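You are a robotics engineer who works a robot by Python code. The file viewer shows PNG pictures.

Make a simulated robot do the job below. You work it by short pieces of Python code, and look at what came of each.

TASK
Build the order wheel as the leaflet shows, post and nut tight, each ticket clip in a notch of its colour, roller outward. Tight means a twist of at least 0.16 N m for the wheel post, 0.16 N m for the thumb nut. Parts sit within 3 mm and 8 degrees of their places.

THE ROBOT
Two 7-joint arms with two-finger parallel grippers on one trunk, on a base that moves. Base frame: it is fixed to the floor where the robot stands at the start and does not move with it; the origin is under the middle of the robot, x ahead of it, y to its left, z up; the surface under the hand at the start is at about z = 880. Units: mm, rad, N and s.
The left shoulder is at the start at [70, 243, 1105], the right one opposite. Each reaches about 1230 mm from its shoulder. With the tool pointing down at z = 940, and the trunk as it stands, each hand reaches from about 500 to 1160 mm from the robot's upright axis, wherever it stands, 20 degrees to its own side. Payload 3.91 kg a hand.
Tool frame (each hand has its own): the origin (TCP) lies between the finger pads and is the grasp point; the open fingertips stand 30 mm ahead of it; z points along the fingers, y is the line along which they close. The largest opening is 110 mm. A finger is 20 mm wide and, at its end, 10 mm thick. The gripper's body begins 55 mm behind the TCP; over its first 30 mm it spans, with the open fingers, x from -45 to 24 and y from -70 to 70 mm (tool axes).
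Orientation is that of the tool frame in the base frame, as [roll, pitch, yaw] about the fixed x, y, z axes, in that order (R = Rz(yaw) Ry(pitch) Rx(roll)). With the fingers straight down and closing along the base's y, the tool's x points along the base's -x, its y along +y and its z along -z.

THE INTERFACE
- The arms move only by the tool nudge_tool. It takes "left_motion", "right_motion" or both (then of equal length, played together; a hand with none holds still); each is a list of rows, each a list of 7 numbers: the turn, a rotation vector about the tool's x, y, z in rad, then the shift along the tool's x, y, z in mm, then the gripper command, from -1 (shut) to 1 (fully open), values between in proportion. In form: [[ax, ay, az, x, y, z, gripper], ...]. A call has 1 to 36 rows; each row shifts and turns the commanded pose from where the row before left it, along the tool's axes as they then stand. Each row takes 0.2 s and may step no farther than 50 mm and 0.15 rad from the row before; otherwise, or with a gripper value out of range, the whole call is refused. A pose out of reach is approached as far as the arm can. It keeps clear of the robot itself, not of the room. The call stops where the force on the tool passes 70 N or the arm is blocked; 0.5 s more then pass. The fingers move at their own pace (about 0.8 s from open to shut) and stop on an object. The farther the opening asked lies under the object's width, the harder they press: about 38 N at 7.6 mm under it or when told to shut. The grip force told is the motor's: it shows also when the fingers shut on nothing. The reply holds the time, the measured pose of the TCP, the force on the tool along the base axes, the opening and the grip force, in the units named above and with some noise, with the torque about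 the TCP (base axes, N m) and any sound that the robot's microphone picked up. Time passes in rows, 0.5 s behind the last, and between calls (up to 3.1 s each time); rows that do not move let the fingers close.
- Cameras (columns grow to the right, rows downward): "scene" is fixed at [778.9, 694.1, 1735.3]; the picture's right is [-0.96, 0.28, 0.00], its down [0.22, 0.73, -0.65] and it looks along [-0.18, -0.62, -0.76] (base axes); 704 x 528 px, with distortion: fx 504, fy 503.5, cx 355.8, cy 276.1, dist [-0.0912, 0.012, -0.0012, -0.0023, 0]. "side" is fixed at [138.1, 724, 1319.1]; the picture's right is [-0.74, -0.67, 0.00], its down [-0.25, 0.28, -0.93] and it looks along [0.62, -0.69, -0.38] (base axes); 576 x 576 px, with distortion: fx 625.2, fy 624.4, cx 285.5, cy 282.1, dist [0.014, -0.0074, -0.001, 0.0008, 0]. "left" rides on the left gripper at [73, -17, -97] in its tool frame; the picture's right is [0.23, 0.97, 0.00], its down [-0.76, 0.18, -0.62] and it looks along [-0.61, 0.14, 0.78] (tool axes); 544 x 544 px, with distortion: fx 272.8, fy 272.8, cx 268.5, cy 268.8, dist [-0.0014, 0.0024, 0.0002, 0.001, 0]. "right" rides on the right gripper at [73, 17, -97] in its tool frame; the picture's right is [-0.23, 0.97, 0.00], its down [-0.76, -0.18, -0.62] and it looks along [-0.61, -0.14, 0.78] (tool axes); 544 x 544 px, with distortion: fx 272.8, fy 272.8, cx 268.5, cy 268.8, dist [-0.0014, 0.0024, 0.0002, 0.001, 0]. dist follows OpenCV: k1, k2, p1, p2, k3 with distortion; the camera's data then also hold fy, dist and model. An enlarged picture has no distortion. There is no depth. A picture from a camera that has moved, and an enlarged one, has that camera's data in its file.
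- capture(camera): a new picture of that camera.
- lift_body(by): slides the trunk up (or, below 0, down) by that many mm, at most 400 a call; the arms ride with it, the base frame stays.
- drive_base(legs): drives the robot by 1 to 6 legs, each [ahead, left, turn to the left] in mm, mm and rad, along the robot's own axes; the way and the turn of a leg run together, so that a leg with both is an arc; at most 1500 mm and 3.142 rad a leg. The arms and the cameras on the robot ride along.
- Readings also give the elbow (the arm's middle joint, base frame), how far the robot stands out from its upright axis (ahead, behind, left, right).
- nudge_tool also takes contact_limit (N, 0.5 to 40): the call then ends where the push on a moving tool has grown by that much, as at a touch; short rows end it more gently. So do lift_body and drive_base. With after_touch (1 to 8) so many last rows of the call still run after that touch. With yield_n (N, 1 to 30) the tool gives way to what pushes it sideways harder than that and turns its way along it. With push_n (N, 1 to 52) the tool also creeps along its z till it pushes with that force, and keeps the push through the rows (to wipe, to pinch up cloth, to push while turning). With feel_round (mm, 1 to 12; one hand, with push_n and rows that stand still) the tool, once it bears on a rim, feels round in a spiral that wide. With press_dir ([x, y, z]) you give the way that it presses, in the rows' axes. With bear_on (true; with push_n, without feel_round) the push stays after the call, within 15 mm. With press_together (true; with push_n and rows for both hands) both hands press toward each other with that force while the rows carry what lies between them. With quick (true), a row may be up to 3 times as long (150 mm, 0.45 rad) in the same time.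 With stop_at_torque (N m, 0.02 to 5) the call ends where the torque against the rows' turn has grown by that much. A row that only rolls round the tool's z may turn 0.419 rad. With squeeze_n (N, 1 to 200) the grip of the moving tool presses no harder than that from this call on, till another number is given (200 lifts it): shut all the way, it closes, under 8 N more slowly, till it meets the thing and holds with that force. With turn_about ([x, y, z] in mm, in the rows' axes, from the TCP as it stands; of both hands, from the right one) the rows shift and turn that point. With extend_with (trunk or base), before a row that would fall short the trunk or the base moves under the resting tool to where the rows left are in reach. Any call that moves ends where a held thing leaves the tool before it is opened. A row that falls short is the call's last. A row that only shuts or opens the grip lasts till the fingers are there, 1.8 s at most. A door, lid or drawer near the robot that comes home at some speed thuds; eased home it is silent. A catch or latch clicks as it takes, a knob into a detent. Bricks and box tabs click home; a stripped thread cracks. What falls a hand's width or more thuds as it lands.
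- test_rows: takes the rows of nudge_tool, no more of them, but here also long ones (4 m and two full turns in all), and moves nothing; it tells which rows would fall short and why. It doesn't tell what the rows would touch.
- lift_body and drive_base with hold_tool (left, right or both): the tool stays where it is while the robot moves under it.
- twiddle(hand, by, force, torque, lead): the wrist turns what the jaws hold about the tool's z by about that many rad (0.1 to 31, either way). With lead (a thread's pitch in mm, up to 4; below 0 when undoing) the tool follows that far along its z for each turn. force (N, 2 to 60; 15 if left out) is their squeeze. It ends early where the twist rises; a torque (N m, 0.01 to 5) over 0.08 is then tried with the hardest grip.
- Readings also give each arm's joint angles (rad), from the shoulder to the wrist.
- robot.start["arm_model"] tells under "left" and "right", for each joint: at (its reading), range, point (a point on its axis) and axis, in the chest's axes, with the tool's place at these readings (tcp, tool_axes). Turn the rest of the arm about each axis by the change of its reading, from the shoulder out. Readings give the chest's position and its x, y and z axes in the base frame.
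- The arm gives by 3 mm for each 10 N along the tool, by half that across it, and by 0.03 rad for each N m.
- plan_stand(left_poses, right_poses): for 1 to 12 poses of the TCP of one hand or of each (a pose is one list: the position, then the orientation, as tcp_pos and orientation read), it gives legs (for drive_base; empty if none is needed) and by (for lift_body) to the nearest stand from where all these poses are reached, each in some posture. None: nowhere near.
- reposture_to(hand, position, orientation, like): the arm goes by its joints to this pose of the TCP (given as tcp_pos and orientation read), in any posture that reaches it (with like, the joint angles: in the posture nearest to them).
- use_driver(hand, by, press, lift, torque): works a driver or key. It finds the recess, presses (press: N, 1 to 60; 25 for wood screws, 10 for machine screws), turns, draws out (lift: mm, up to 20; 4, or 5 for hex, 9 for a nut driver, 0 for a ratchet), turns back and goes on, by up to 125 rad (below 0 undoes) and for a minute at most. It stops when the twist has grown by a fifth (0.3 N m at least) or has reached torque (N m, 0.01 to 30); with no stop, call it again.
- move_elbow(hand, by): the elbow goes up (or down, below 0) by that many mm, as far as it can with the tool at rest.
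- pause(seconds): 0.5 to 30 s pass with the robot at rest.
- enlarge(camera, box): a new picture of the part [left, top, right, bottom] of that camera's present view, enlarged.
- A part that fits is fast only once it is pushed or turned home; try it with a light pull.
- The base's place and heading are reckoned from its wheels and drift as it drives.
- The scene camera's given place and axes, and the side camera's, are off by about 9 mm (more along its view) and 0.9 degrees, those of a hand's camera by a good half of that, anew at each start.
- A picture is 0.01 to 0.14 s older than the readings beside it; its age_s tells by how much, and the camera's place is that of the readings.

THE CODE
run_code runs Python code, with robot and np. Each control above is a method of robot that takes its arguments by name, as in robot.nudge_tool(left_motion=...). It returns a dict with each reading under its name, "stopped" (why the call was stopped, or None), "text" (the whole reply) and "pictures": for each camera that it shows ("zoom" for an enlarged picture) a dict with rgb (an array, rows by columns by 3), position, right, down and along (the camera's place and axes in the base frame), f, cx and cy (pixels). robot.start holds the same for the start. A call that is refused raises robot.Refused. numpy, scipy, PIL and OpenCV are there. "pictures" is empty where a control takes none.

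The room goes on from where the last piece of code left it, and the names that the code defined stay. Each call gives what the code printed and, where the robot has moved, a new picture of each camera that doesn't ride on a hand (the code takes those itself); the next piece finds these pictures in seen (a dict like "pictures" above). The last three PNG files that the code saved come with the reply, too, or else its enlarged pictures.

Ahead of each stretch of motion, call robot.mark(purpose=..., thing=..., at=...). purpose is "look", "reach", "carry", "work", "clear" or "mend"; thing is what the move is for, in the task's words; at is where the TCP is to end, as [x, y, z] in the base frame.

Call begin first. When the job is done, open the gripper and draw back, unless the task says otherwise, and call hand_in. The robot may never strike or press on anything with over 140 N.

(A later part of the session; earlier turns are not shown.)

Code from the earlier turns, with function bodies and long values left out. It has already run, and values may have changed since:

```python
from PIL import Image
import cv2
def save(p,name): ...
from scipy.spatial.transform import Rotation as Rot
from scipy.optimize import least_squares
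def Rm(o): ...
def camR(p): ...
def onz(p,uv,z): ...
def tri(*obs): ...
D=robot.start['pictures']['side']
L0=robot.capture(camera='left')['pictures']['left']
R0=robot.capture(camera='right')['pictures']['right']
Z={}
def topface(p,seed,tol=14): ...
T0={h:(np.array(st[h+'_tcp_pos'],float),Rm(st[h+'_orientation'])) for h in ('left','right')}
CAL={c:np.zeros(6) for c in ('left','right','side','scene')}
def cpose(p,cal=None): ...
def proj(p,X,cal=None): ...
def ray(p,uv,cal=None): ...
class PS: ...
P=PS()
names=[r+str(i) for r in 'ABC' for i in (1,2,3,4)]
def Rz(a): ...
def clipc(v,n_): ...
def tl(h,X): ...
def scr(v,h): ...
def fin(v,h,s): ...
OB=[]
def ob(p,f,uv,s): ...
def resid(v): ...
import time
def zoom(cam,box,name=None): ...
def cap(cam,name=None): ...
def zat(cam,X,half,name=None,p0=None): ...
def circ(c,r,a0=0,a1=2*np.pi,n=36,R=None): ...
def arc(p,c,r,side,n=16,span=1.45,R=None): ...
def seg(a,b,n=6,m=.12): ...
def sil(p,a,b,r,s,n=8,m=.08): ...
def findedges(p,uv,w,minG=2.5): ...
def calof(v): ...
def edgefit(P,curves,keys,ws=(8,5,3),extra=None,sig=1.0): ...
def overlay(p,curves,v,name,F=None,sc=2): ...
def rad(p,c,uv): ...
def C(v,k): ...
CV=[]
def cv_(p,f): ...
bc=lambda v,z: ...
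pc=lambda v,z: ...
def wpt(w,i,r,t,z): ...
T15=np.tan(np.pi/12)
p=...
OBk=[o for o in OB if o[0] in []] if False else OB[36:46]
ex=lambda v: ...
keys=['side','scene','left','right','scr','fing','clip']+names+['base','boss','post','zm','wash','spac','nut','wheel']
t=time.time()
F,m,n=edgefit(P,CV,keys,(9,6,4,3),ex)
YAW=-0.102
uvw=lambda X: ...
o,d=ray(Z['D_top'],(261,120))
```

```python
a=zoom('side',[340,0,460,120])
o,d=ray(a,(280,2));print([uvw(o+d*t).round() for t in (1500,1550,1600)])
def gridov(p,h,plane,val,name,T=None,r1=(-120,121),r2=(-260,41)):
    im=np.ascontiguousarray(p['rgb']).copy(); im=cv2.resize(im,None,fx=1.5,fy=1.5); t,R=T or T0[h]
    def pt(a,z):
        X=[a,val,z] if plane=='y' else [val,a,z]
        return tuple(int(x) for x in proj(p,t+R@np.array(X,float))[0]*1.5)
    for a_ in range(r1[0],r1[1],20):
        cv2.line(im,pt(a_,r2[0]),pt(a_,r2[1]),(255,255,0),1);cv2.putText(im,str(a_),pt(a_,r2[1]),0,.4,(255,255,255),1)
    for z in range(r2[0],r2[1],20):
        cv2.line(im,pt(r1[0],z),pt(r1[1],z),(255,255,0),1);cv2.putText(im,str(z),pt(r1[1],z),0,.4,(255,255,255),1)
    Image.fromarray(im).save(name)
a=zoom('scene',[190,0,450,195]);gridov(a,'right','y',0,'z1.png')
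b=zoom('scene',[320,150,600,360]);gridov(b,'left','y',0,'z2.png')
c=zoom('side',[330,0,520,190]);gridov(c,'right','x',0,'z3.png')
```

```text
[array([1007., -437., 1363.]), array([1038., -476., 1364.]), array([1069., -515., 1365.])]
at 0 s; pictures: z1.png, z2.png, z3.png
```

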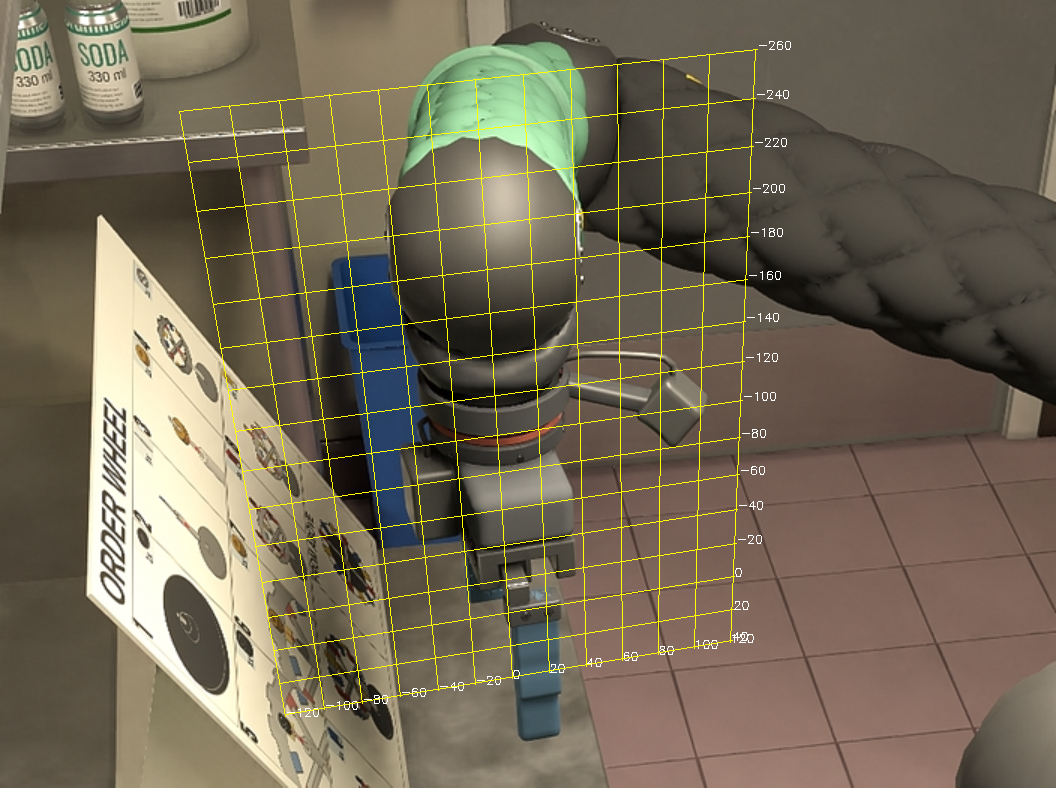

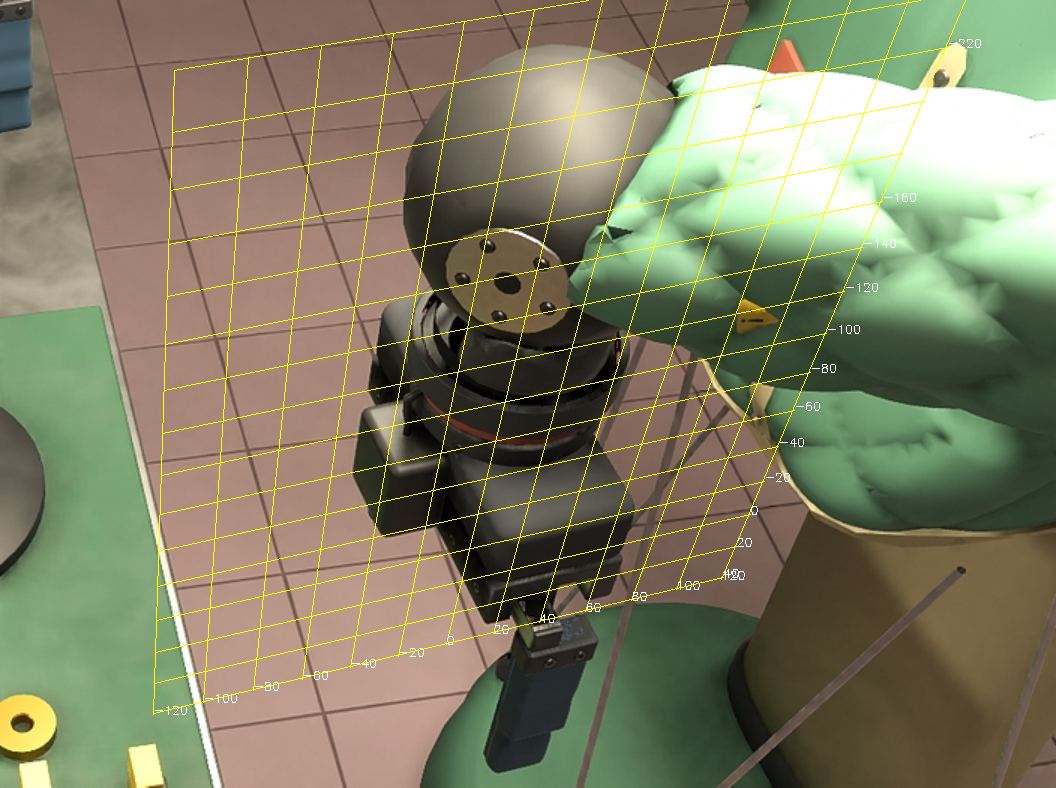

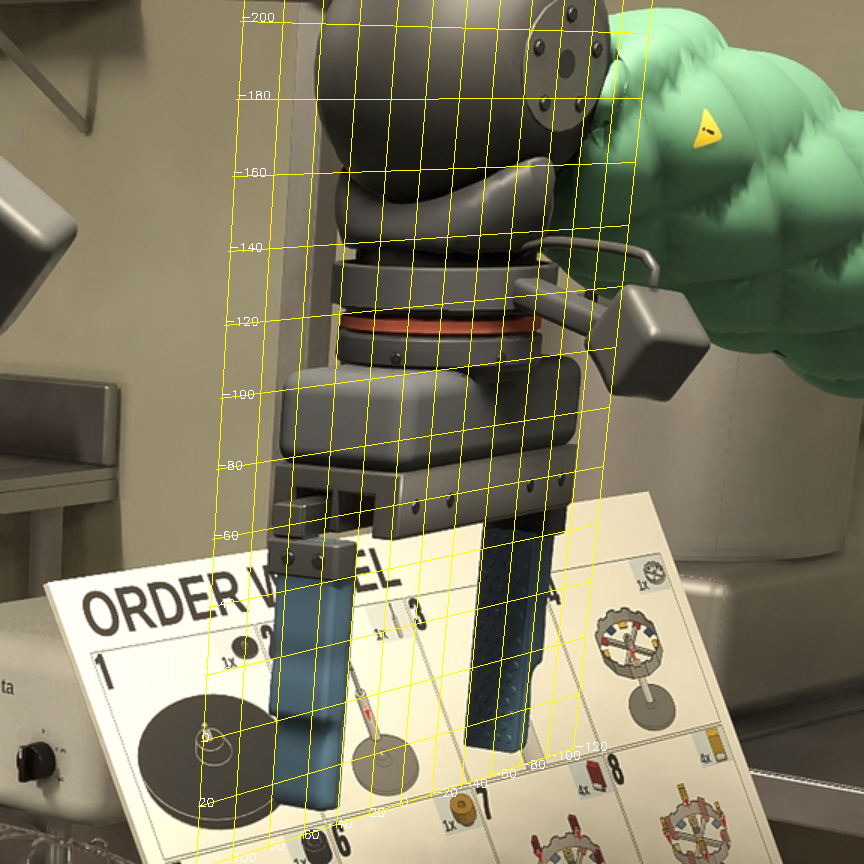

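```python
from scipy.spatial.transform import Slerp
STATE=dict(robot.start); LOG=[]
GR={'left':1.0,'right':1.0}
def down(az,tilt=0.):
    # tool x (camera side) at azimuth az (deg), fingers down; tilt (deg) swings the fingers away from the camera side
    a=np.radians(az);x=np.array([np.cos(a),np.sin(a),0]);z=np.array([0,0,-1.]);R=np.c_[x,np.cross(z,x),z]
    return R@Rot.from_rotvec([0,-np.radians(tilt),0]).as_matrix()
def pose(h='left'): return np.array(STATE[h+'_tcp_pos'],float),Rm(STATE[h+'_orientation'])
def gcmd(w): return float(np.clip(w/55.-1,-1,1))
def path(start,wps,blend=40,vmax=42,wmax=.13,n=None,ease=1.5):
    # wps: (pos,R,grip); corners rounded; returns list of (pos,R,grip)
    pts=[start]+[(np.array(w[0],float),w[1],w[2]) for w in wps]
    rv=[np.zeros(3)]
    for a,b in zip(pts[:-1],pts[1:]): rv.append(rv[-1]+Rot.from_matrix(b[1]@a[1].T).as_rotvec())
    cost=lambda i:max(np.linalg.norm(pts[i+1][0]-pts[i][0]),np.linalg.norm(rv[i+1]-rv[i])*vmax/wmax,1e-6)
    sl=Slerp(np.arange(len(pts)),Rot.from_matrix([p[1] for p in pts]))
    Q=[np.r_[p[0],i] for i,p in enumerate(pts)];dense=[Q[0]]
    bl=np.broadcast_to(blend,(max(len(pts)-2,1),))
    for i in range(1,len(pts)-1):
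        fa=min(.5 if i>1 else .9,bl[i-1]/cost(i-1));fb=min(.5 if i<len(pts)-2 else .9,bl[i-1]/cost(i))
        A=Q[i]+(Q[i-1]-Q[i])*fa;B=Q[i]+(Q[i+1]-Q[i])*fb;l=dense[-1]
        dense+=[l+(A-l)*t for t in np.linspace(0,1,20)[1:]]
        dense+=[A*(1-t)**2+2*t*(1-t)*Q[i]+B*t*t for t in np.linspace(0,1,20)[1:]]
    l=dense[-1];dense+=[l+(Q[-1]-l)*t for t in np.linspace(0,1,20)[1:]];dense=np.array(dense)
    dense[:,3]=np.clip(dense[:,3],0,len(pts)-1);Rs=sl(dense[:,3])
    ds=np.maximum(np.linalg.norm(np.diff(dense[:,:3],axis=0),axis=1)/vmax,(Rs[1:]*Rs[:-1].inv()).magnitude()/wmax)+1e-9
    s=np.r_[0,np.cumsum(ds)]
    n=n or int(np.ceil(s[-1]+ease))
    k=np.arange(n)+.5;w=np.minimum(1,np.minimum(k,n-k)/max(ease,1e-3)) if ease>0 else np.ones(n);f=np.cumsum(w)/w.sum()*s[-1]
    q=np.c_[[np.interp(f,s,dense[:,j]) for j in range(4)]].T
    g=np.interp(q[:,3],np.arange(len(pts)),[p[2] for p in pts])
    return [(q[i,:3],sl(min(q[i,3],len(pts)-1)).as_matrix(),g[i]) for i in range(n)]
def rows(start,pl):
    out=[];p,R=start[:2]
    for q,Rq,g in pl:
        out.append([*Rot.from_matrix(R.T@Rq).as_rotvec(),*(R.T@(q-p)),float(np.clip(g,-1,1))]);p,R=q,Rq
    return [[float(x) for x in r] for r in out]
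def plan(wps,h='left',start=None,**kw):
    s=(*(start or pose(h)),GR[h]); return rows(s,path(s,wps,**kw))
def shelfclr(h='left'):
    p,R=pose(h);w=p-190*R[:,2];e=np.array(STATE[h+'_elbow']);m=1e9
    for t in np.linspace(0,1,30):
        q=uvw(w+(e-w)*t);m=min(m,np.hypot(max(835-q[0],0),max(1364-q[2],0))-(48+15*t))
    return round(m)
def upd(r,h='left',quiet=False):
    STATE.update({k:v for k,v in r.items() if k!='pictures'});LOG.append({k:v for k,v in r.items() if k!='pictures'})
    p,R=pose(h)
    if not quiet: print('t',r.get('time'),'stop',r['stopped'],'| tcp',p,'az %.2f'%np.degrees(np.arctan2(R[1,0],R[0,0])),'z',R[:2,2].round(4),'| F',r[h+'_force'],'T',r[h+'_wrist_torque'],'| w',r[h+'_grip_width'],r[h+'_grip_force'],'| elbow',r[h+'_elbow'],'shelf',shelfclr(h),'j7',r[h+'_joint angles'][6])
    ex=[k+': '+str(v) for k,v in r.items() if k not in robot.start and k not in('pictures',)]
    if ex and not quiet: print('   ',ex)
    return r
def go(rw,h='left',quiet=False,**kw):
    r=robot.nudge_tool(**{h+'_motion':rw},**kw);GR[h]=rw[-1][6];return upd(r,h,quiet)
def mark(purpose,thing,at): robot.mark(purpose=purpose,thing=thing,at=[round(float(x),1) for x in at])
POST=P.v['post'][:2].copy();AX=P.v['base'][:2].copy()
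AZP=100
e=np.array([np.cos(np.radians(AZP)),np.sin(np.radians(AZP))])
wl=[((790,140,1080),down(125),gcmd(80)),((*(POST+e*110),1040),down(AZP),gcmd(60)),((*(POST+e*40),1030),down(AZP),gcmd(60))]
rl=plan(wl,blend=80);print(len(rl))
Rr=down(230,28)
rr=plan([((530,-260,1140),Rr,1.)],'right',n=len(rl))
print(robot.test_rows(left_motion=rl,right_motion=rr)['text'])
print(Rr)
MOUNT={h:(T0[h][1].T@(p['position']-T0[h][0]),camR(p)@T0[h][1]) for h,p in (('left',L0),('right',R0))}
def vcam(h,t,R): 
    M=MOUNT[h][1]@R.T; return dict(cam=h,position=t+R@MOUNT[h][0],right=M[0],down=M[1],along=M[2],f=272.8,cx=268.5,cy=268.8)
print(proj(vcam('right',np.array([530,-260,1140.]),Rr),[[720,-4,930],[720,-4,1085],[608,7,1050],[620,-50,1050],[720,110,1050]]))
```

```text
16
left hand would fall short: row 10, 11, 12, 13, 14, 15, 16 (row 10: joint 1, 2 at its end (1 is at the shoulder); short by 3.0 mm and 0.0 rad; another posture of the arm reaches the last pose; with extend_with the robot looks for a place from which the rows are in reach)
[[-0.568 -0.766  0.302]
 [-0.676  0.643  0.36 ]
 [-0.469  0.    -0.883]]
[[302.087 227.187]
 [317.285 308.625]
 [377.382 262.682]
 [345.772 257.879]
 [353.896 296.428]]
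at 0 s; pictures: scene, side
```

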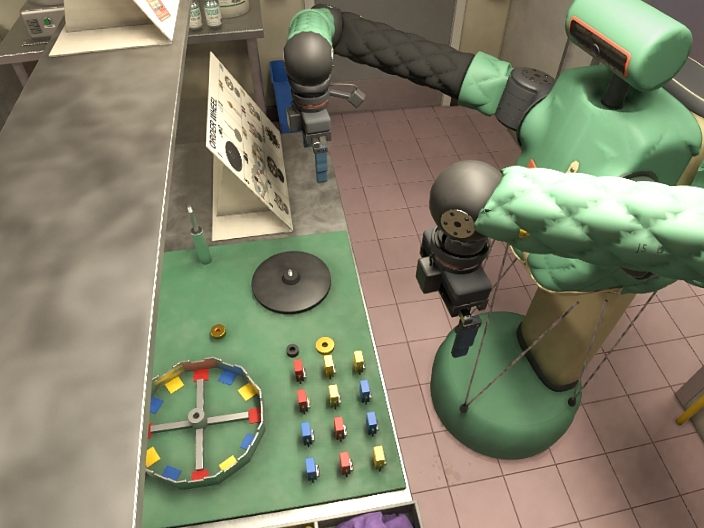

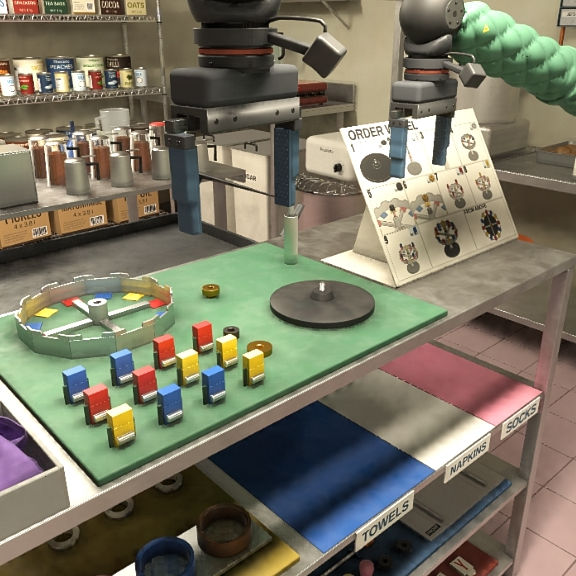

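```python
AM=robot.start['arm_model']
def fk(h,q,st=None):
    st=st or STATE;m=AM[h];R=np.eye(3);t=np.zeros(3);pts=[]
    for i in range(7):
        a=np.array(m['axis'][i]);a/=np.linalg.norm(a);p=np.array(m['point'][i]);pts.append(R@p+t)
        Ri=Rot.from_rotvec(a*(q[i]-m['at'][i])).as_matrix();t=t+R@(p-Ri@p);R=R@Ri
    Cx=np.array(st['chest axes']).T;c=np.array(st['chest position'])
    return Cx@(R@np.array(m['tcp'])+t)+c,Cx@R@np.array(m['tool_axes']).T,np.array(pts)@Cx.T+c
def ik(h,p,R,q0,ez=None):
    lo,hi=np.array(AM[h]['range']).T
    def f(q):
        a,b,pts=fk(h,q);return np.r_[a-p,300*Rot.from_matrix(b@R.T).as_rotvec(),(q-q0)*.3,0 if ez is None else (pts[3,2]-ez)*.1]
    r=least_squares(f,np.clip(q0,lo+.02,hi-.02),bounds=(lo+.01,hi-.01));return r.x,np.linalg.norm(r.fun[:6]),fk(h,r.x)[2][3]
qL=np.array(STATE['left_joint angles']);qR=np.array(STATE['right_joint angles'])
print(fk('left',qL)[0],fk('right',qR)[0],fk('left',qL)[2][3])
def tr(h,wps):
    s=(*pose(h),GR[h]);return robot.test_rows(**{h+'_motion':rows(s,[(np.array(w[0],float),w[1],1) for w in wps])})['text']
tg=dict(wash=((689,172,925),84),hub=((940,270,935),84),axis=((720,-4,1140),84),axis2=((720,-4,1060),84),C1=((750,223,950),84),A4=((658,420,950),84),st=((608,7,1090),84),st90=((732,107,1090),-6),nut=((886,88,925),60),post=((894,-122,1005),100))
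for k,(p,az) in tg.items():
    print(k,'L',tr('left',[(p,down(az))]))
    print('   ',*ik('left',np.array(p,float),down(az),qL))
    print('   ',*ik('left',np.array(p,float),down(az),np.array([1.9,.7,1.3,1.6,1.3,1.7,0]),1280))
```

```text
[ 539.498  333.991 1187.359] [ 621.57  -121.699 1144.003] [ 154.74   645.66  1457.558]
wash L every row is in reach
    [-0.895  2.543  0.724  2.007  1.96  -1.005 -0.622] 0.0006052967797557789 [ 447.105  527.924 1370.752]
    [ 2.284 -0.391  2.556  1.86   1.065  1.126  0.509] 155.55153801787864 [ 475.092   56.062 1412.937]
hub L left hand would fall short: row 1 (row 1: joint 1, 2 at its end (1 is at the shoulder); short by 18.0 mm and 0.07 rad; another posture of the arm reaches the last pose; with extend_with the robot looks for a place from which the rows are in reach)
    [-1.142  2.556  0.883  1.376  2.025 -1.205 -1.087] 19.859000340809505 [ 504.552  518.44  1276.785]
    [ 2.068 -0.391  2.462  1.309  0.881  1.12   0.926] 0.5748535894745723 [ 531.801   58.648 1321.396]
axis L left hand would fall short: row 1 (row 1: joint 1, 2 at its end (1 is at the shoulder); short by 60.0 mm and 0.262 rad; another posture of the arm reaches the last pose; with extend_with the robot looks for a place from which the rows are in reach)
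    [-1.142  2.556  1.461  1.837  1.942 -1.513 -0.438] 51.30550796014394 [ 500.593  511.56  1296.42 ]
    [ 2.295 -0.391  2.556  1.105  0.826  1.781  1.176] 258.0922820176721 [ 471.403   56.062 1417.712]
axis2 L left hand would fall short: row 1 (row 1: joint 1, 2 at its end (1 is at the shoulder); short by 60.0 mm and 0.244 rad; another posture of the arm reaches the last pose; with extend_with the robot looks for a place from which the rows are in reach)
    [-1.142  2.556  1.329  1.889  1.903 -1.376 -0.433] 51.92409505706056 [ 502.163  512.28  1291.84 ]
    [ 2.228 -0.391  2.556  1.223  0.879  1.66   1.072] 270.7367587520465 [ 491.52    56.062 1390.129]
C1 L every row is in reach
    [-0.899  2.502  0.721  1.864  2.015 -1.079 -0.796] 0.0006945261746171383 [ 438.847  546.618 1361.511]
    [ 2.28  -0.391  2.556  1.734  0.957  1.104  0.654] 96.65030686224809 [ 476.166   56.062 1411.524]
A4 L every row is in reach
    [-0.641  2.145  0.46   2.026  1.89  -1.155 -0.981] 0.0007009028930372648 [ 281.018  688.459 1330.878]
    [ 2.309 -0.391  2.399  2.023  1.048  0.922  0.307] 1.7540482351549036 [ 466.035   60.285 1426.892]
st L left hand would fall short: row 1 (row 1: joint 1, 2 at its end (1 is at the shoulder); short by 13.0 mm and 0.07 rad; another posture of the arm reaches the last pose; with extend_with the robot looks for a place from which the rows are in reach)
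    [-1.142  2.556  1.446  2.05   1.939 -1.489 -0.245] 13.134648648361722 [ 500.792  511.616 1295.896]
    [ 2.562 -0.391  2.556  1.91   0.963  1.457  0.593] 306.9114082502628 [ 374.484   56.062 1512.368]
st90 L left hand would fall short: row 1 (row 1: joint 2, 7 at its end (1 is at the shoulder); short by 91.0 mm and 0.908 rad; another posture of the arm reaches the last pose; with extend_with the robot looks for a place from which the rows are in reach)
    [-0.573  2.556  0.446  1.897  2.833 -0.812  2.992] 202.26453989528048 [ 347.892  529.005 1472.047]
    [ 2.402 -0.391  2.556  1.547  0.854  1.45  -0.716] 184.40738896001957 [ 435.8     56.062 1458.555]
nut L left hand would fall short: row 1 (row 1: joint 1, 2 at its end (1 is at the shoulder); short by 95.0 mm and 0.401 rad; another posture of the arm reaches the last pose; with extend_with the robot looks for a place from which the rows are in reach)
    [-1.142  2.556  1.011  1.659  1.904 -1.11  -1.174] 82.96925343582194 [ 504.349  516.12  1280.932]
    [ 2.002 -0.391  2.556  1.073  0.832  1.353  0.731] 117.57687419646673 [ 544.961   56.062 1288.304]
post L left hand would fall short: row 1 (row 1: joint 1, 2 at its end (1 is at the shoulder); short by 255.0 mm and 0.593 rad; another posture of the arm reaches the last pose; with extend_with the robot looks for a place from which the rows are in reach)
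    [-1.142  2.556  1.207  1.771  1.872 -1.047 -0.296] 215.42801224534995 [ 503.275  513.407 1287.609]
    [ 1.691 -0.391  2.556  0.045  0.677  1.846  2.121] 119.4821655597002 [ 578.5     56.062 1134.632]
at 0 s; pictures: scene, side
```

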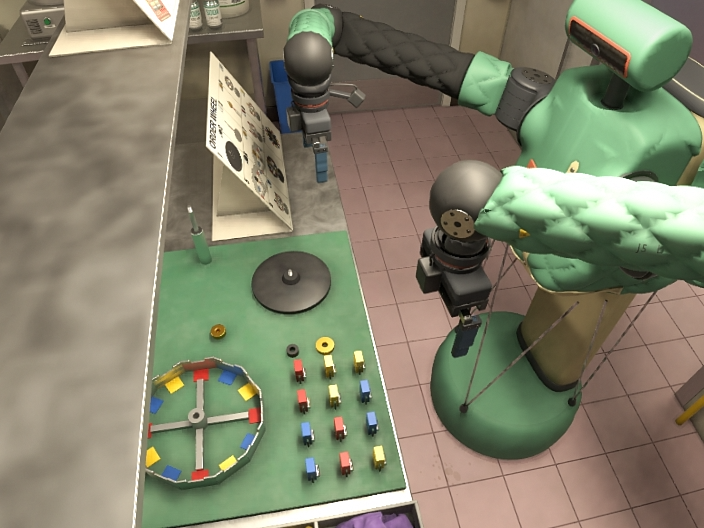

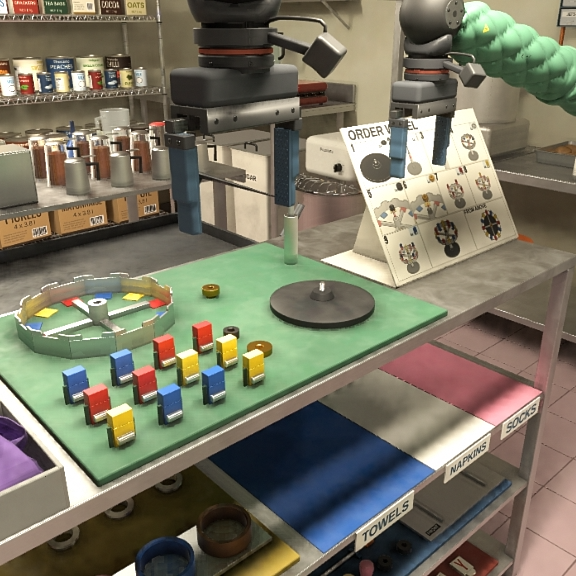

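```python
for q0 in ([2.0,.7,-1.7,1.6,1.9,-1.7,0],[2.0,.7,-1.7,1.6,-1.2,1.7,2]):
    for k,(p,az) in tg.items():
        print(k,*ik('left',np.array(p,float),down(az),np.array(q0),1270))
for k,(p,az) in tg.items():
    print(k,'R',*ik('right',np.array(p,float),down(az),qR,1300))
print(tr('right',[((800,-60,1080),down(150)),((894,-122,1005),down(150)),((720,-4,1060),down(150))]))
```

```text
wash [ 2.023  0.746 -2.112  2.007  1.786 -1.239 -0.541] 0.0003360464410716495 [ 455.779  586.956 1269.978]
hub [ 1.974  0.545 -2.254  1.312  2.046 -1.242 -1.108] 0.0007283162288812687 [ 519.062  498.97  1269.949]
axis [ 1.911  0.478 -1.578  1.733  1.894 -1.668 -0.406] 0.00013124324227566052 [ 539.556  459.059 1270.002]
axis2 [ 1.924  0.483 -1.736  1.788  1.876 -1.508 -0.406] 0.00015258936129292915 [ 538.203  461.98  1269.994]
C1 [ 2.034  0.773 -2.114  1.864  1.834 -1.288 -0.712] 0.0003632420953192946 [ 445.312  598.337 1269.976]
A4 [ 2.359  1.107 -2.465  2.026  1.799 -1.291 -0.94 ] 0.00069405029567431 [ 276.306  716.712 1269.957]
st [ 1.929  0.561 -1.618  2.03   1.906 -1.566 -0.214] 0.0001102962291360519 [ 518.764  499.457 1269.999]
st90 [ 1.962  0.658 -1.74   1.82   1.886 -1.568 -2.111] 0.0007621355587068955 [ 489.545  544.882 1269.984]
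nut [ 1.941  0.405 -2.142  1.444  1.985 -1.225 -1.228] 0.0006843474512420606 [ 552.697  427.886 1269.959]
post [ 1.908  0.105 -1.966  1.182  2.024 -1.387 -0.429] 0.0005024419484790122 [ 586.341  265.71  1269.973]
wash [ 2.023  0.746 -2.112  2.007 -1.355  1.239  2.601] 0.0004225490546596307 [ 455.852  586.871 1269.984]
hub [ 1.974  0.545 -2.254  1.311 -1.096  1.243  2.033] 0.0003153608433131946 [ 519.126  498.849 1269.963]
axis [ 1.911  0.478 -1.578  1.733 -1.247  1.668  2.736] 0.00029188043369968695 [ 539.599  458.959 1270.01 ]
axis2 [ 1.924  0.483 -1.736  1.788 -1.266  1.509  2.736] 0.00031375211518293295 [ 538.248  461.88  1270.002]
C1 [ 2.034  0.773 -2.114  1.864 -1.307  1.288  2.429] 0.0003249600784841411 [ 445.387  598.255 1269.983]
A4 [ 2.359  1.107 -2.465  2.026 -1.342  1.291  2.202] 0.0005706955447985747 [ 276.409  716.665 1269.963]
st [ 1.929  0.56  -1.618  2.03  -1.236  1.567  2.928] 0.0004089522624321821 [ 518.819  499.356 1270.007]
st90 [ 1.962  0.657 -1.74   1.82  -1.255  1.568  1.031] 0.00034407735391729476 [ 489.607  544.792 1269.992]
nut [ 1.941  0.405 -2.142  1.444 -1.156  1.226  1.914] 0.0002751052589662805 [ 552.738  427.767 1269.971]
post [ 1.908  0.104 -1.966  1.182 -1.117  1.388  2.713] 0.0003168598850538621 [ 586.343  265.569 1269.986]
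wash R [ 1.971  0.13  -2.015  1.697 -1.193  1.164 -0.069] 0.0007291328913463098 [ 574.768 -278.883 1299.973]
hub R [ 1.903 -0.373 -2.556  0.664 -0.459  1.277 -0.783] 1.3660885455838743 [ 549.847  -25.72  1236.742]
axis R [ 1.986  0.49  -1.674  1.742 -1.195  1.604 -0.228] 0.0005300923732799957 [ 524.661 -463.929 1299.989]
axis2 R [ 1.996  0.486 -1.828  1.797 -1.215  1.445 -0.227] 0.000567439892762219 [ 525.371 -462.478 1299.981]
C1 R [ 1.971  0.018 -2.023  1.463 -1.094  1.211 -0.202] 0.0006299684565355721 [ 575.588 -218.081 1299.969]
A4 R [ 2.003 -0.324 -2.012  1.256 -0.96   1.202 -0.098] 0.0007213995006620504 [ 533.096  -37.574 1299.963]
st R [ 1.996  0.532 -1.693  2.018 -1.199  1.504 -0.015] 0.0006553083479328692 [ 514.111 -484.298 1299.99 ]
st90 R [ 1.49   0.162 -1.1    2.079 -1.323  1.997 -2.992] 451.2425543580072 [ 609.339 -296.056 1077.616]
nut R [ 1.984  0.084 -2.251  1.277 -0.935  1.147 -0.142] 0.0007131496544702106 [ 575.862 -258.658 1299.948]
post R [ 2.011  0.454 -2.108  1.422 -1.119  1.327 -0.942] 0.00039171299060428047 [ 531.066 -450.362 1299.957]
every row is in reach
at 0 s; pictures: scene, side
```

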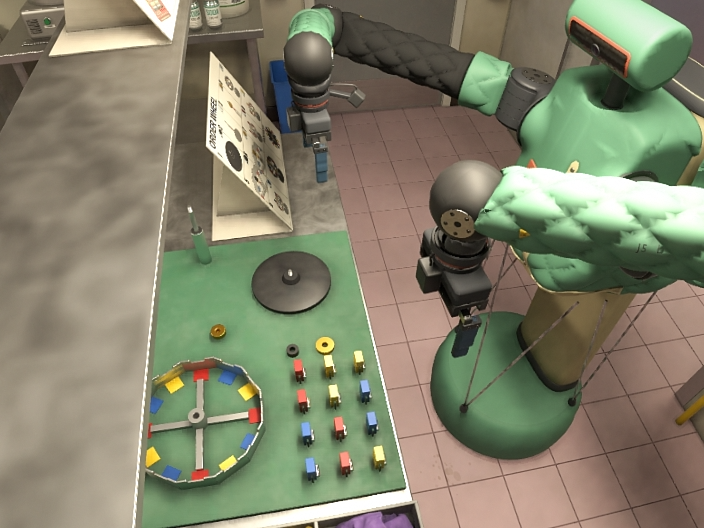

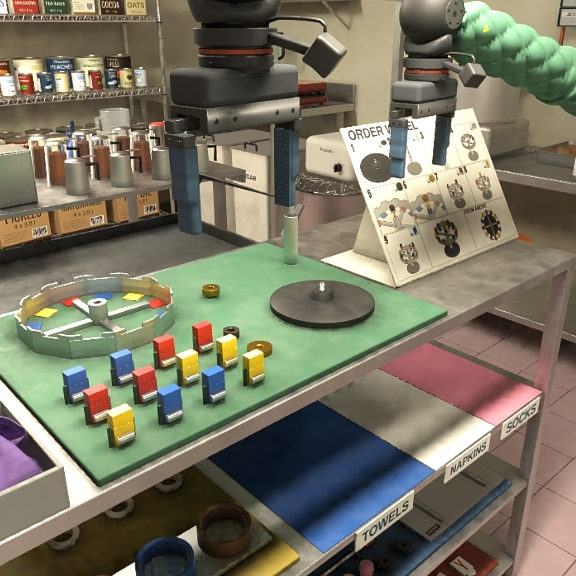

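```python
for p,az,ez in [((660,230,1150),140,1290),((720,170,1110),130,1290),((600,290,1170),160,1300)]:
    q1,err,el=ik('left',np.array(p,float),down(az),np.array([2.0,.7,-1.7,1.6,1.9,-1.7,0]),ez);print(p,q1,el)
    for t in np.linspace(0,1,9):
        a,R,pts=fk('left',qL+(q1-qL)*t);print('  ',a.round(),R[:,2].round(2),'wrist',pts[5].round(),'elbow',pts[3].round())
```

```text
(660, 230, 1150) [ 2.128  0.901 -1.791  1.977  1.971 -1.642  0.354] [ 384.143  644.679 1289.994]
   [ 539.  334. 1187.] [ 0.01  0.   -1.  ] wrist [ 538.  334. 1377.] elbow [ 155.  646. 1458.]
   [ 519.  439. 1196.] [ 0.08 -0.12 -0.99] wrist [ 504.  462. 1384.] elbow [  67.  707. 1386.]
   [ 506.  503. 1169.] [ 0.13 -0.26 -0.96] wrist [ 482.  552. 1351.] elbow [  27.  751. 1289.]
   [ 517.  518. 1128.] [ 0.13 -0.39 -0.91] wrist [ 492.  593. 1301.] elbow [  40.  777. 1192.]
   [ 550.  488. 1094.] [ 0.09 -0.48 -0.87] wrist [ 533.  579. 1260.] elbow [  98.  784. 1121.]
   [ 592.  424. 1082.] [ 0.02 -0.5  -0.87] wrist [ 588.  519. 1247.] elbow [ 186.  773. 1092.]
   [ 626.  346. 1092.] [-0.04 -0.42 -0.91] wrist [ 634.  427. 1264.] elbow [ 278.  744. 1114.]
   [ 648.  276. 1116.] [-0.06 -0.25 -0.97] wrist [ 658.  323. 1300.] elbow [ 350.  701. 1185.]
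   [ 660.  230. 1150.] [ 0.  0. -1.] wrist [ 660.  230. 1340.] elbow [ 384.  645. 1290.]
(720, 170, 1110) [ 2.053  0.757 -1.815  1.86   1.928 -1.565  0.186] [ 445.282  588.323 1289.994]
   [ 539.  334. 1187.] [ 0.01  0.   -1.  ] wrist [ 538.  334. 1377.] elbow [ 155.  646. 1458.]
   [ 527.  445. 1191.] [ 0.09 -0.14 -0.99] wrist [ 510.  472. 1378.] elbow [  71.  712. 1377.]
   [ 523.  512. 1156.] [ 0.14 -0.3  -0.95] wrist [ 497.  568. 1336.] elbow [  38.  757. 1273.]
   [ 545.  523. 1106.] [ 0.14 -0.44 -0.89] wrist [ 518.  606. 1275.] elbow [  61.  781. 1170.]
   [ 589.  482. 1065.] [ 0.09 -0.53 -0.84] wrist [ 572.  583. 1225.] elbow [ 131.  782. 1097.]
   [ 639.  403. 1049.] [ 0.   -0.55 -0.84] wrist [ 638.  506. 1208.] elbow [ 229.  760. 1070.]
   [ 679.  308. 1056.] [-0.07 -0.46 -0.89] wrist [ 691.  396. 1225.] elbow [ 331.  719. 1099.]
   [ 703.  223. 1078.] [-0.08 -0.27 -0.96] wrist [ 718.  275. 1260.] elbow [ 409.  660. 1177.]
   [ 720.  170. 1110.] [ 0.  0. -1.] wrist [ 720.  170. 1300.] elbow [ 445.  588. 1290.]
(600, 290, 1170) [ 2.305  1.036 -1.914  2.084  2.03  -1.658  0.656] [ 306.058  690.68  1299.986]
   [ 539.  334. 1187.] [ 0.01  0.   -1.  ] wrist [ 538.  334. 1377.] elbow [ 155.  646. 1458.]
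   [ 511.  437. 1199.] [ 0.08 -0.1  -0.99] wrist [ 496.  457. 1387.] elbow [  60.  702. 1393.]
   [ 490.  499. 1176.] [ 0.12 -0.24 -0.96] wrist [ 467.  545. 1359.] elbow [  12.  745. 1301.]
   [ 492.  515. 1139.] [ 0.13 -0.37 -0.92] wrist [ 468.  585. 1314.] elbow [  16.  773. 1208.]
   [ 516.  489. 1110.] [ 0.09 -0.46 -0.88] wrist [ 499.  576. 1278.] elbow [  65.  784. 1138.]
   [ 549.  435. 1101.] [ 0.03 -0.47 -0.88] wrist [ 544.  525. 1268.] elbow [ 143.  780. 1110.]
   [ 577.  371. 1112.] [-0.03 -0.4  -0.92] wrist [ 582.  447. 1286.] elbow [ 224.  762. 1132.]
   [ 593.  317. 1136.] [-0.04 -0.23 -0.97] wrist [ 601.  362. 1320.] elbow [ 285.  732. 1200.]
   [ 600.  290. 1170.] [ 0.  0. -1.] wrist [ 600.  290. 1360.] elbow [ 306.  691. 1300.]
at 0 s; pictures: none, as the robot has not moved
```

```python
mark('reach','wheel post',(894,-122,1004))
q1,err,el=ik('left',np.array((660,230,1150.)),down(140),np.array([2.0,.7,-1.7,1.6,1.9,-1.7,0]),1290)
try:
    r=robot.reposture_to(hand='left',position=[660,230,1150],orientation=[float(x) for x in Rot.from_matrix(down(140)).as_euler('xyz')],like=[float(x) for x in q1])
    upd(r);print(r['text'])
except robot.Refused as ex_: print('refused',ex_)
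```

```text
t 9.6 stop None | tcp [ 660.1  228.7 1150.7] az 140.20 z [ 0.002 -0.004] | F [-0.2, -0.2, -0.4] T [-0.01, 0.02, -0.02] | w 110.0 0.0 | elbow [384.4, 650.7, 1274.5] shelf 155 j7 0.386
time: 9.6
left_tcp_pos: [660.1, 228.7, 1150.7]
left_orientation: [-3.14, 0.004, 2.447]
left_force: [-0.2, -0.2, -0.4]
left_wrist_torque: [-0.01, 0.02, -0.02]
left_grip_width: 110.0
left_grip_force: 0.0
left_joint angles: [2.082, 0.918, -1.71, 1.998, 1.955, -1.679, 0.386]
left_elbow: [384.4, 650.7, 1274.5]
right_tcp_pos: [631.0, -121.5, 1139.5]
right_orientation: [-3.14, -0.001, -3.141]
right_force: [0.7, -0.2, 0.3]
right_wrist_torque: [0.0, -0.02, 0.0]
right_grip_width: 110.1
right_grip_force: 0.1
right_joint angles: [1.735, 0.74, -1.29, 2.044, -1.281, 1.857, -1.778]
right_elbow: [487.0, -579.9, 1185.8]
trunk travel left (down, up): [-550.0, 390.0]
robot x, y, heading: [1.0, 0.3, 0.0]
stands out: [717.0, 270.0, 736.0, 668.0]
chest position: [9.8, 1.1, 1103.9]
chest axes: [[1.0, 0.0, -0.0091], [0.0, 1.0, -0.0007], [0.0091, 0.0007, 1.0]]
at 10 s; pictures: scene, side
```

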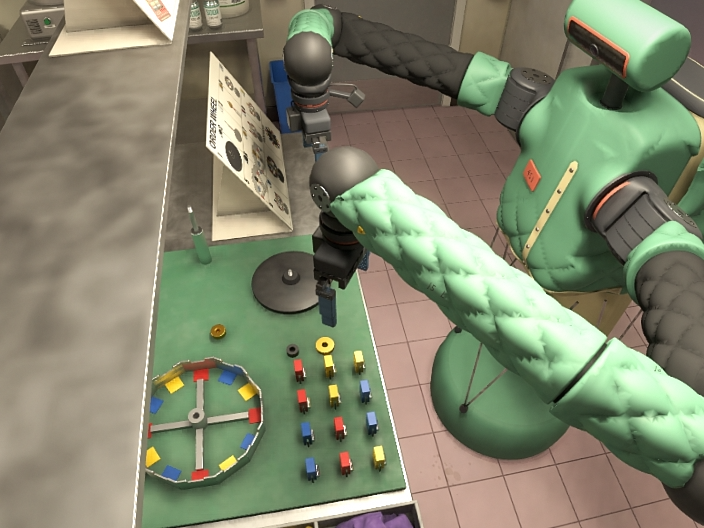

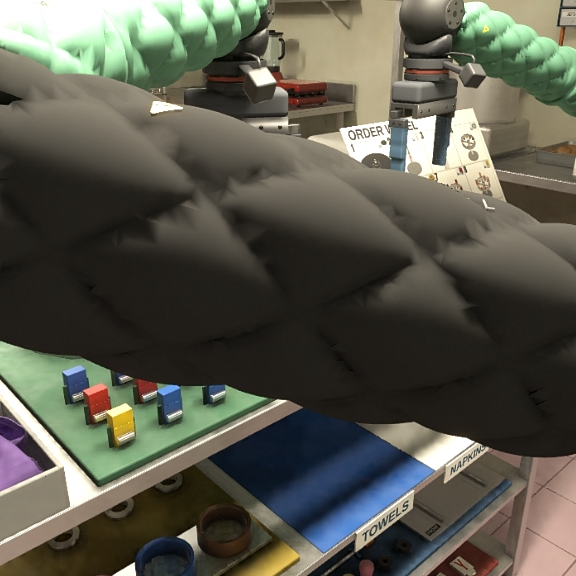

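```python
MS={'left':[],'right':[]}
def hcap(h,name=None):
    p=cap(h,name);t,R=pose(h);MS[h].append(np.r_[R.T@(p['position']-t),Rot.from_matrix(camR(p)@R@MOUNT[h][1].T).as_rotvec()]);p['st']=dict(STATE);return p
L1=hcap('left','z1.png');print(MS)
hcap('right');print(MS['right'])
Z['L1_a']=zat('left',[700,300,930],75,p0=L1);Z['L1_b']=zat('left',[720,170,900],50,p0=L1);Z['L1_c']=zat('left',[720,-4,910],60,p0=L1)
wl=[((790,110,1075),down(118),gcmd(80)),((*(POST+e*110),1040),down(AZP),gcmd(60)),((*(POST+e*40),1030),down(AZP),gcmd(60))]
rl=plan(wl,blend=80);print(len(rl))
Rr=down(225,30);RP=np.array([540,-270,1170.])
print(proj(vcam('right',RP,Rr),[[720,-4,930],[720,-4,1085],[608,7,1050],[620,-50,1050],[720,110,1050]]))
rr=plan([(RP,Rr,1.)],'right',n=len(rl))
print(robot.test_rows(left_motion=rl,right_motion=rr)['text'])
```

```text
{'left': [array([ 74.426, -15.496, -97.174,   0.001,  -0.002,   0.003])], 'right': []}
[array([ 74.088,  16.388, -97.752,   0.001,   0.   ,   0.   ])]
12
[[320.577 200.725]
 [338.293 279.338]
 [398.247 228.886]
 [365.413 224.418]
 [375.371 268.313]]
every row is in reach
at 10 s; pictures: scene, side, z1.png
```

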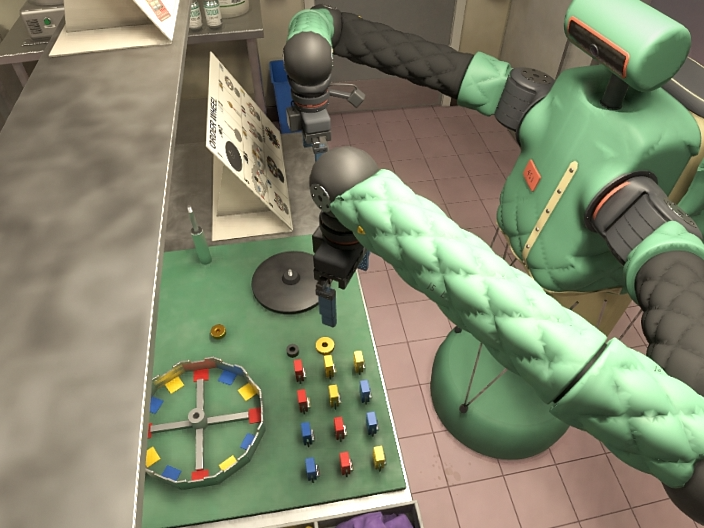

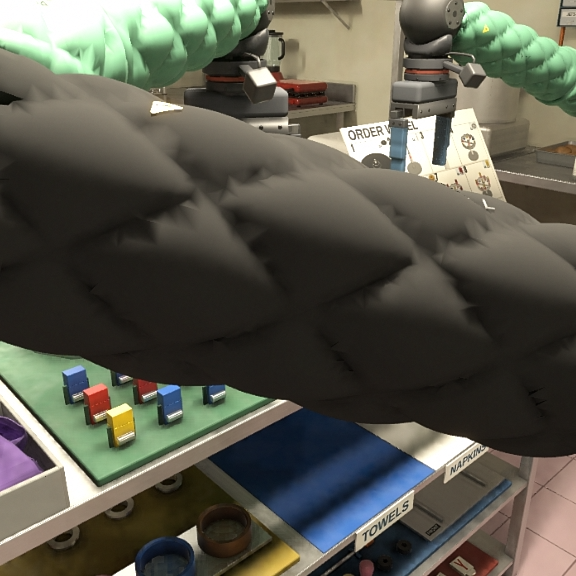

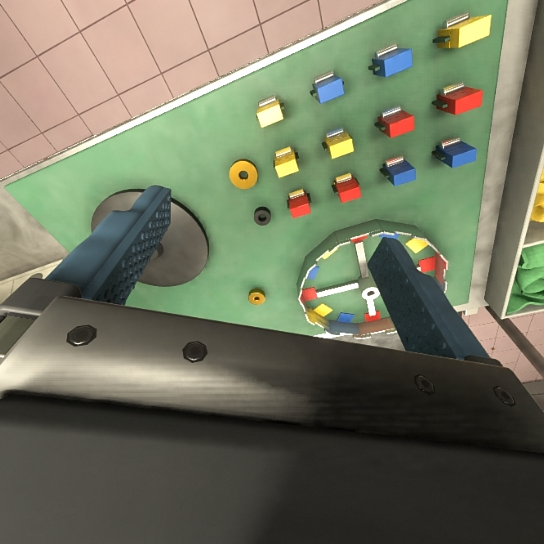

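```python
def scene_curves(p,clips=names,parts=('wash','spac'),base=None):
    cs=[]
    for n_ in clips:
        c=clipc(P.v,n_);o=cpose(p)[0];m=c.mean(0)
        for e_ in range(4):
            a,b=c[e_],c[(e_+1)%4];nrm=(a+b)/2-m
            if nrm@(o-a)<0: cs.append((p,lambda v,n_=n_,e_=e_:seg(clipc(v,n_)[e_],clipc(v,n_)[(e_+1)%4],4,.2)))
    for o in parts:
        cs.append((p,lambda v,o=o:circ(C(v,o),v[o][3],n=24)))
    if base: cs.append((p,lambda v:circ(bc(v,v['base'][3]),v['base'][2],*base,30)))
    return cs
cs=scene_curves(Z['L1_a'])+scene_curves(Z['L1_b'],['A1','B1','C1'])+scene_curves(Z['L1_c'],[],[],(-.6,1.9))
overlay(Z['L1_a'],cs,P.v,'z1.png')
Q=PS();Q.v=dict(P.v);Q.pr=dict(P.pr);Q.add('left',CAL['left'],[5,5,5,.01,.01,.01])
F,m,n=edgefit(Q,cs,['left'],(8,5,3));print(Q.v['left']-CAL['left'],Q.sd,m,n)
o1,R1=cpose(L1,calof(Q.v));o0,R0_=cpose(L1)
t,R=pose();vc=vcam('left',t,R);o2,R2=cpose(vc)
print('fit',o1,'camplace',o0,'tcp',o2)
print(Rot.from_matrix(R0_.T@R1).as_rotvec(),Rot.from_matrix(R2.T@R1).as_rotvec())
for X in ([700,300,933],[720,170,900]): print(proj(L1,X,calof(Q.v)),proj(L1,X),proj(dict(vc,dist=L1['dist']),X))
```

```text
[ 0.735  1.682  2.004 -0.004  0.002  0.002] {'left': array([0.49 , 0.618, 0.184, 0.002, 0.001, 0.001])} 0.24535500910313726 153
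fit [ 593.212  259.551 1245.597] camplace [ 590.59   260.044 1246.114] tcp [ 590.969  258.065 1246.21 ]
[ 0.001 -0.005 -0.   ] [ 0.002 -0.005 -0.004]
[[349.789 143.618]] [[349.094 144.529]] [[351.037 143.192]]
[[253.003 196.435]] [[252.808 196.849]] [[254.374 196.245]]
at 10 s; pictures: z1.png
```

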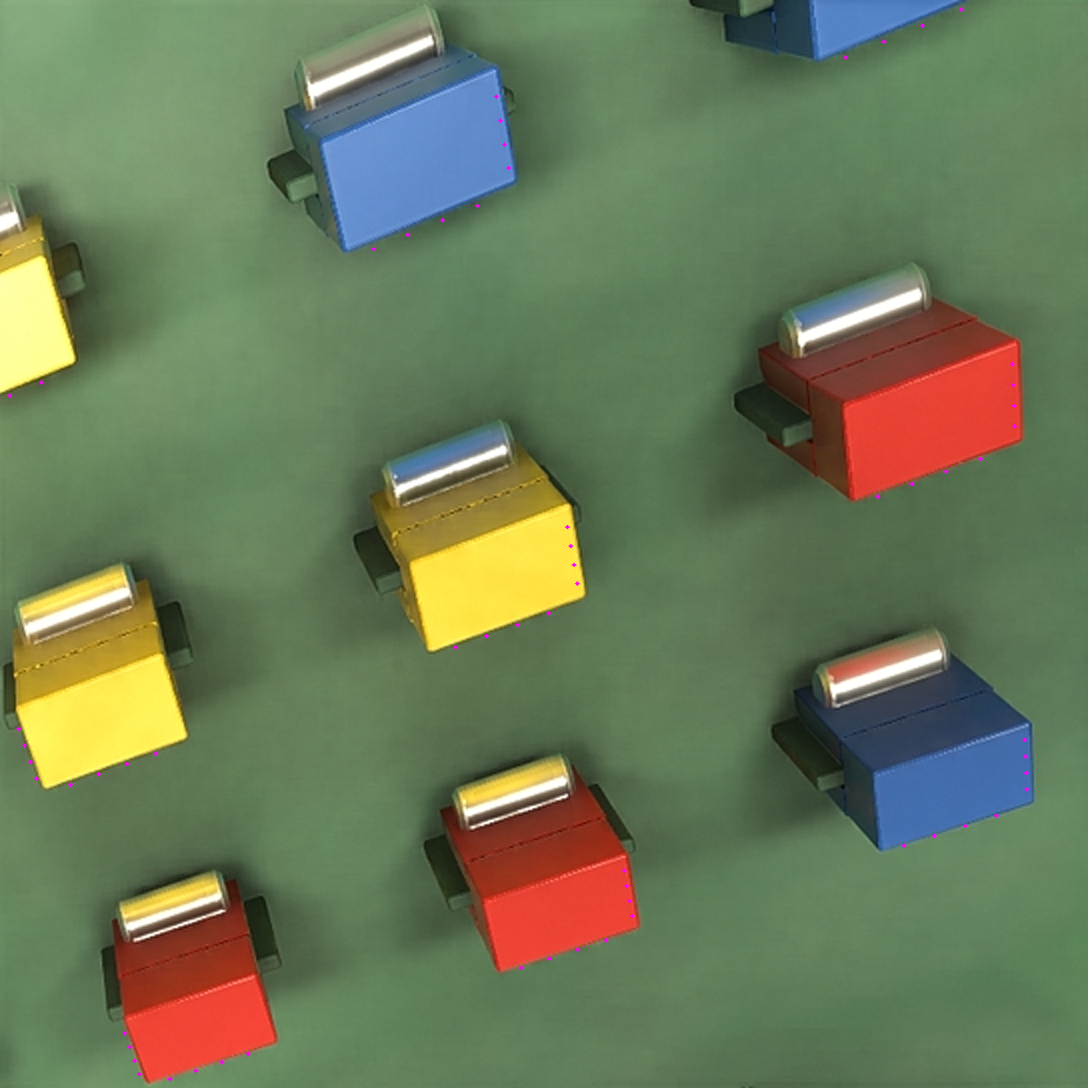

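```python
mark('reach','wheel post',(894,-122,1004))
r=robot.nudge_tool(left_motion=rl,right_motion=rr);GR['left']=rl[-1][6];upd(r);upd(r,'right')
L2=hcap('left','z1.png');R2=hcap('right','z2.png');print(MS)
Z['L2_a']=zat('left',[*POST,1010],90,'z3.png',p0=L2)
```

```text
t 13.4 stop None | tcp [ 886.1  -82.9 1026.8] az 99.58 z [-0.001  0.004] | F [0.5, 0.3, -0.2] T [-0.02, 0.04, 0.02] | w 60.5 0.1 | elbow [589.7, 334.1, 1231.6] shelf 94 j7 -0.361
    ["left joints allow a turn about the tool's z of: [2.618, -3.491]", "right joints allow a turn about the tool's z of: [5.76, -0.175]"]
t 13.4 stop None | tcp [ 536.8 -268.8 1171.9] az -135.10 z [0.352 0.357] | F [-0.1, -0.4, -0.3] T [-0.04, 0.03, -0.01] | w 110.1 0.0 | elbow [254.7, -749.4, 1150.8] shelf 286 j7 -2.761
    ["left joints allow a turn about the tool's z of: [2.618, -3.491]", "right joints allow a turn about the tool's z of: [5.76, -0.175]"]
{'left': [array([ 74.426, -15.496, -97.174,   0.001,  -0.002,   0.003]), array([ 74.505, -17.973, -97.192,   0.002,  -0.005,   0.001])], 'right': [array([ 74.088,  16.388, -97.752,   0.001,   0.   ,   0.   ]), array([ 74.09 ,  16.293, -96.809,   0.003,  -0.001,   0.002])]}
at 13 s; pictures: scene, side, z1.png, z2.png, z3.png
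```

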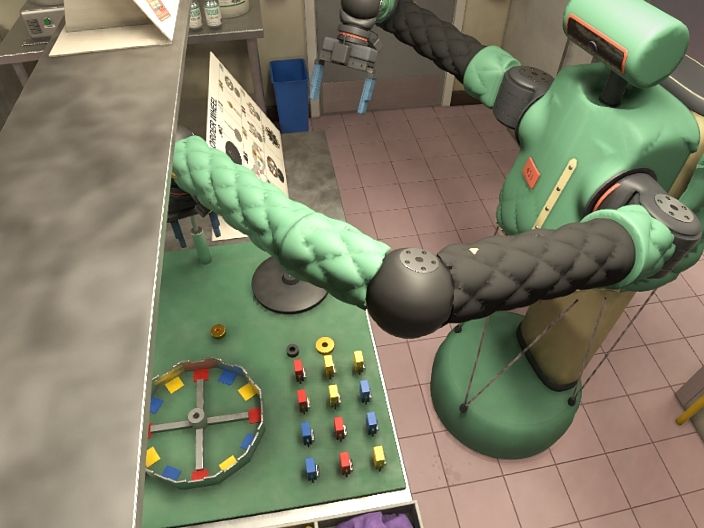

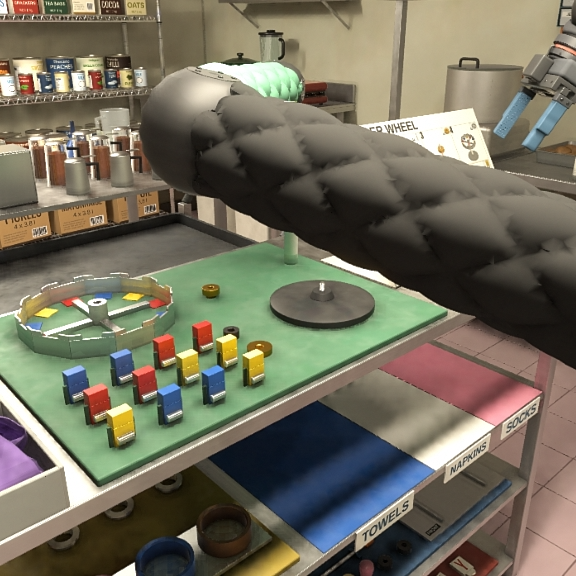

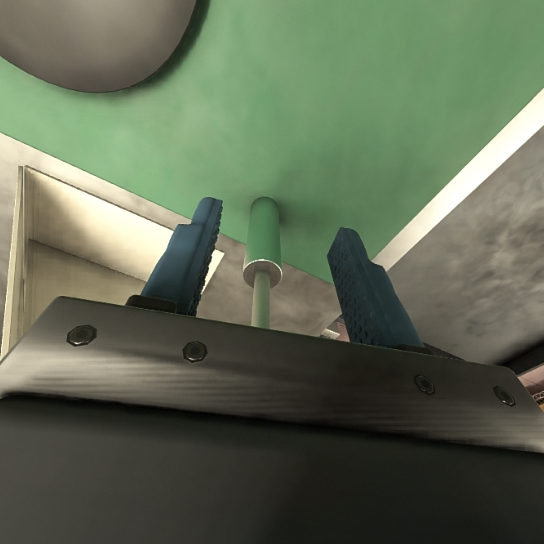

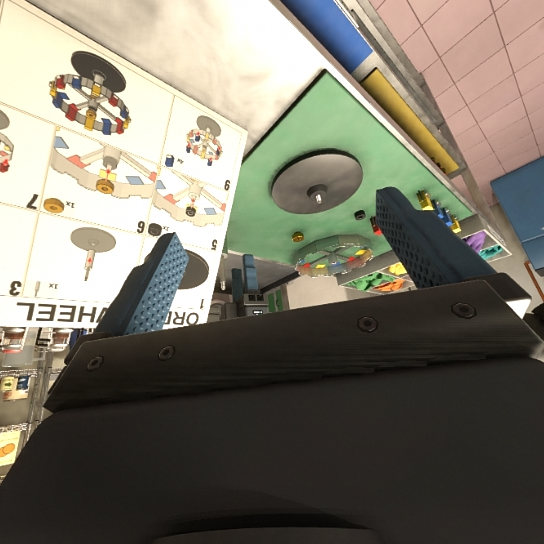

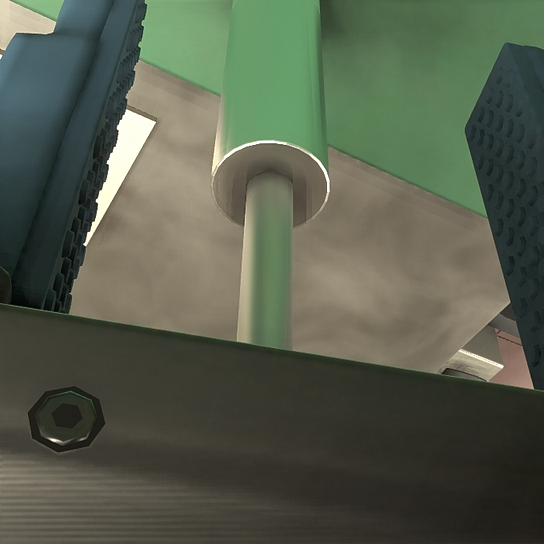

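```python
def apply(pr,rw):
    p,R=pr[0].copy(),pr[1].copy()
    for r_ in rw: p=p+R@np.array(r_[3:6]);R=R@Rot.from_rotvec(r_[:3]).as_matrix()
    return p,R
CMD={'left':apply((np.array([660,230,1150.]),down(140)),rl)}
def campose(p,h='left'):
    R=camR(p).T@MOUNT[h][1];return np.array(p['position'])-R@MOUNT[h][0],R
def show(nm,pr): print(nm,pr[0].round(2),'az %.2f'%np.degrees(np.arctan2(pr[1][1,0],pr[1][0,0])),'z',pr[1][:2,2].round(4))
show('cmd',CMD['left']);show('read',pose());show('cam',campose(L2));show('cam1',campose(L1))
Z['L2_b']=zoom('left',[180,180,380,380],'z1.png');Z['L2_c']=zoom('left',[0,0,220,220])
Z['R2_a']=zoom('right',[265,135,385,255],'z2.png')
Z['R2_b']=zoom('right',[205,225,300,320],'z3.png')
```

```text
cmd [ 885.78  -82.06 1027.66] az 99.80 z [-0.002  0.004]
read [ 886.1  -82.9 1026.8] az 99.58 z [-0.001  0.004]
cam [ 885.3   -81.43 1026.91] az 99.83 z [0.003 0.003]
cam1 [ 659.89  230.9  1150.66] az 140.43 z [ 0.003 -0.004]
at 13 s; pictures: z1.png, z2.png, z3.png
```

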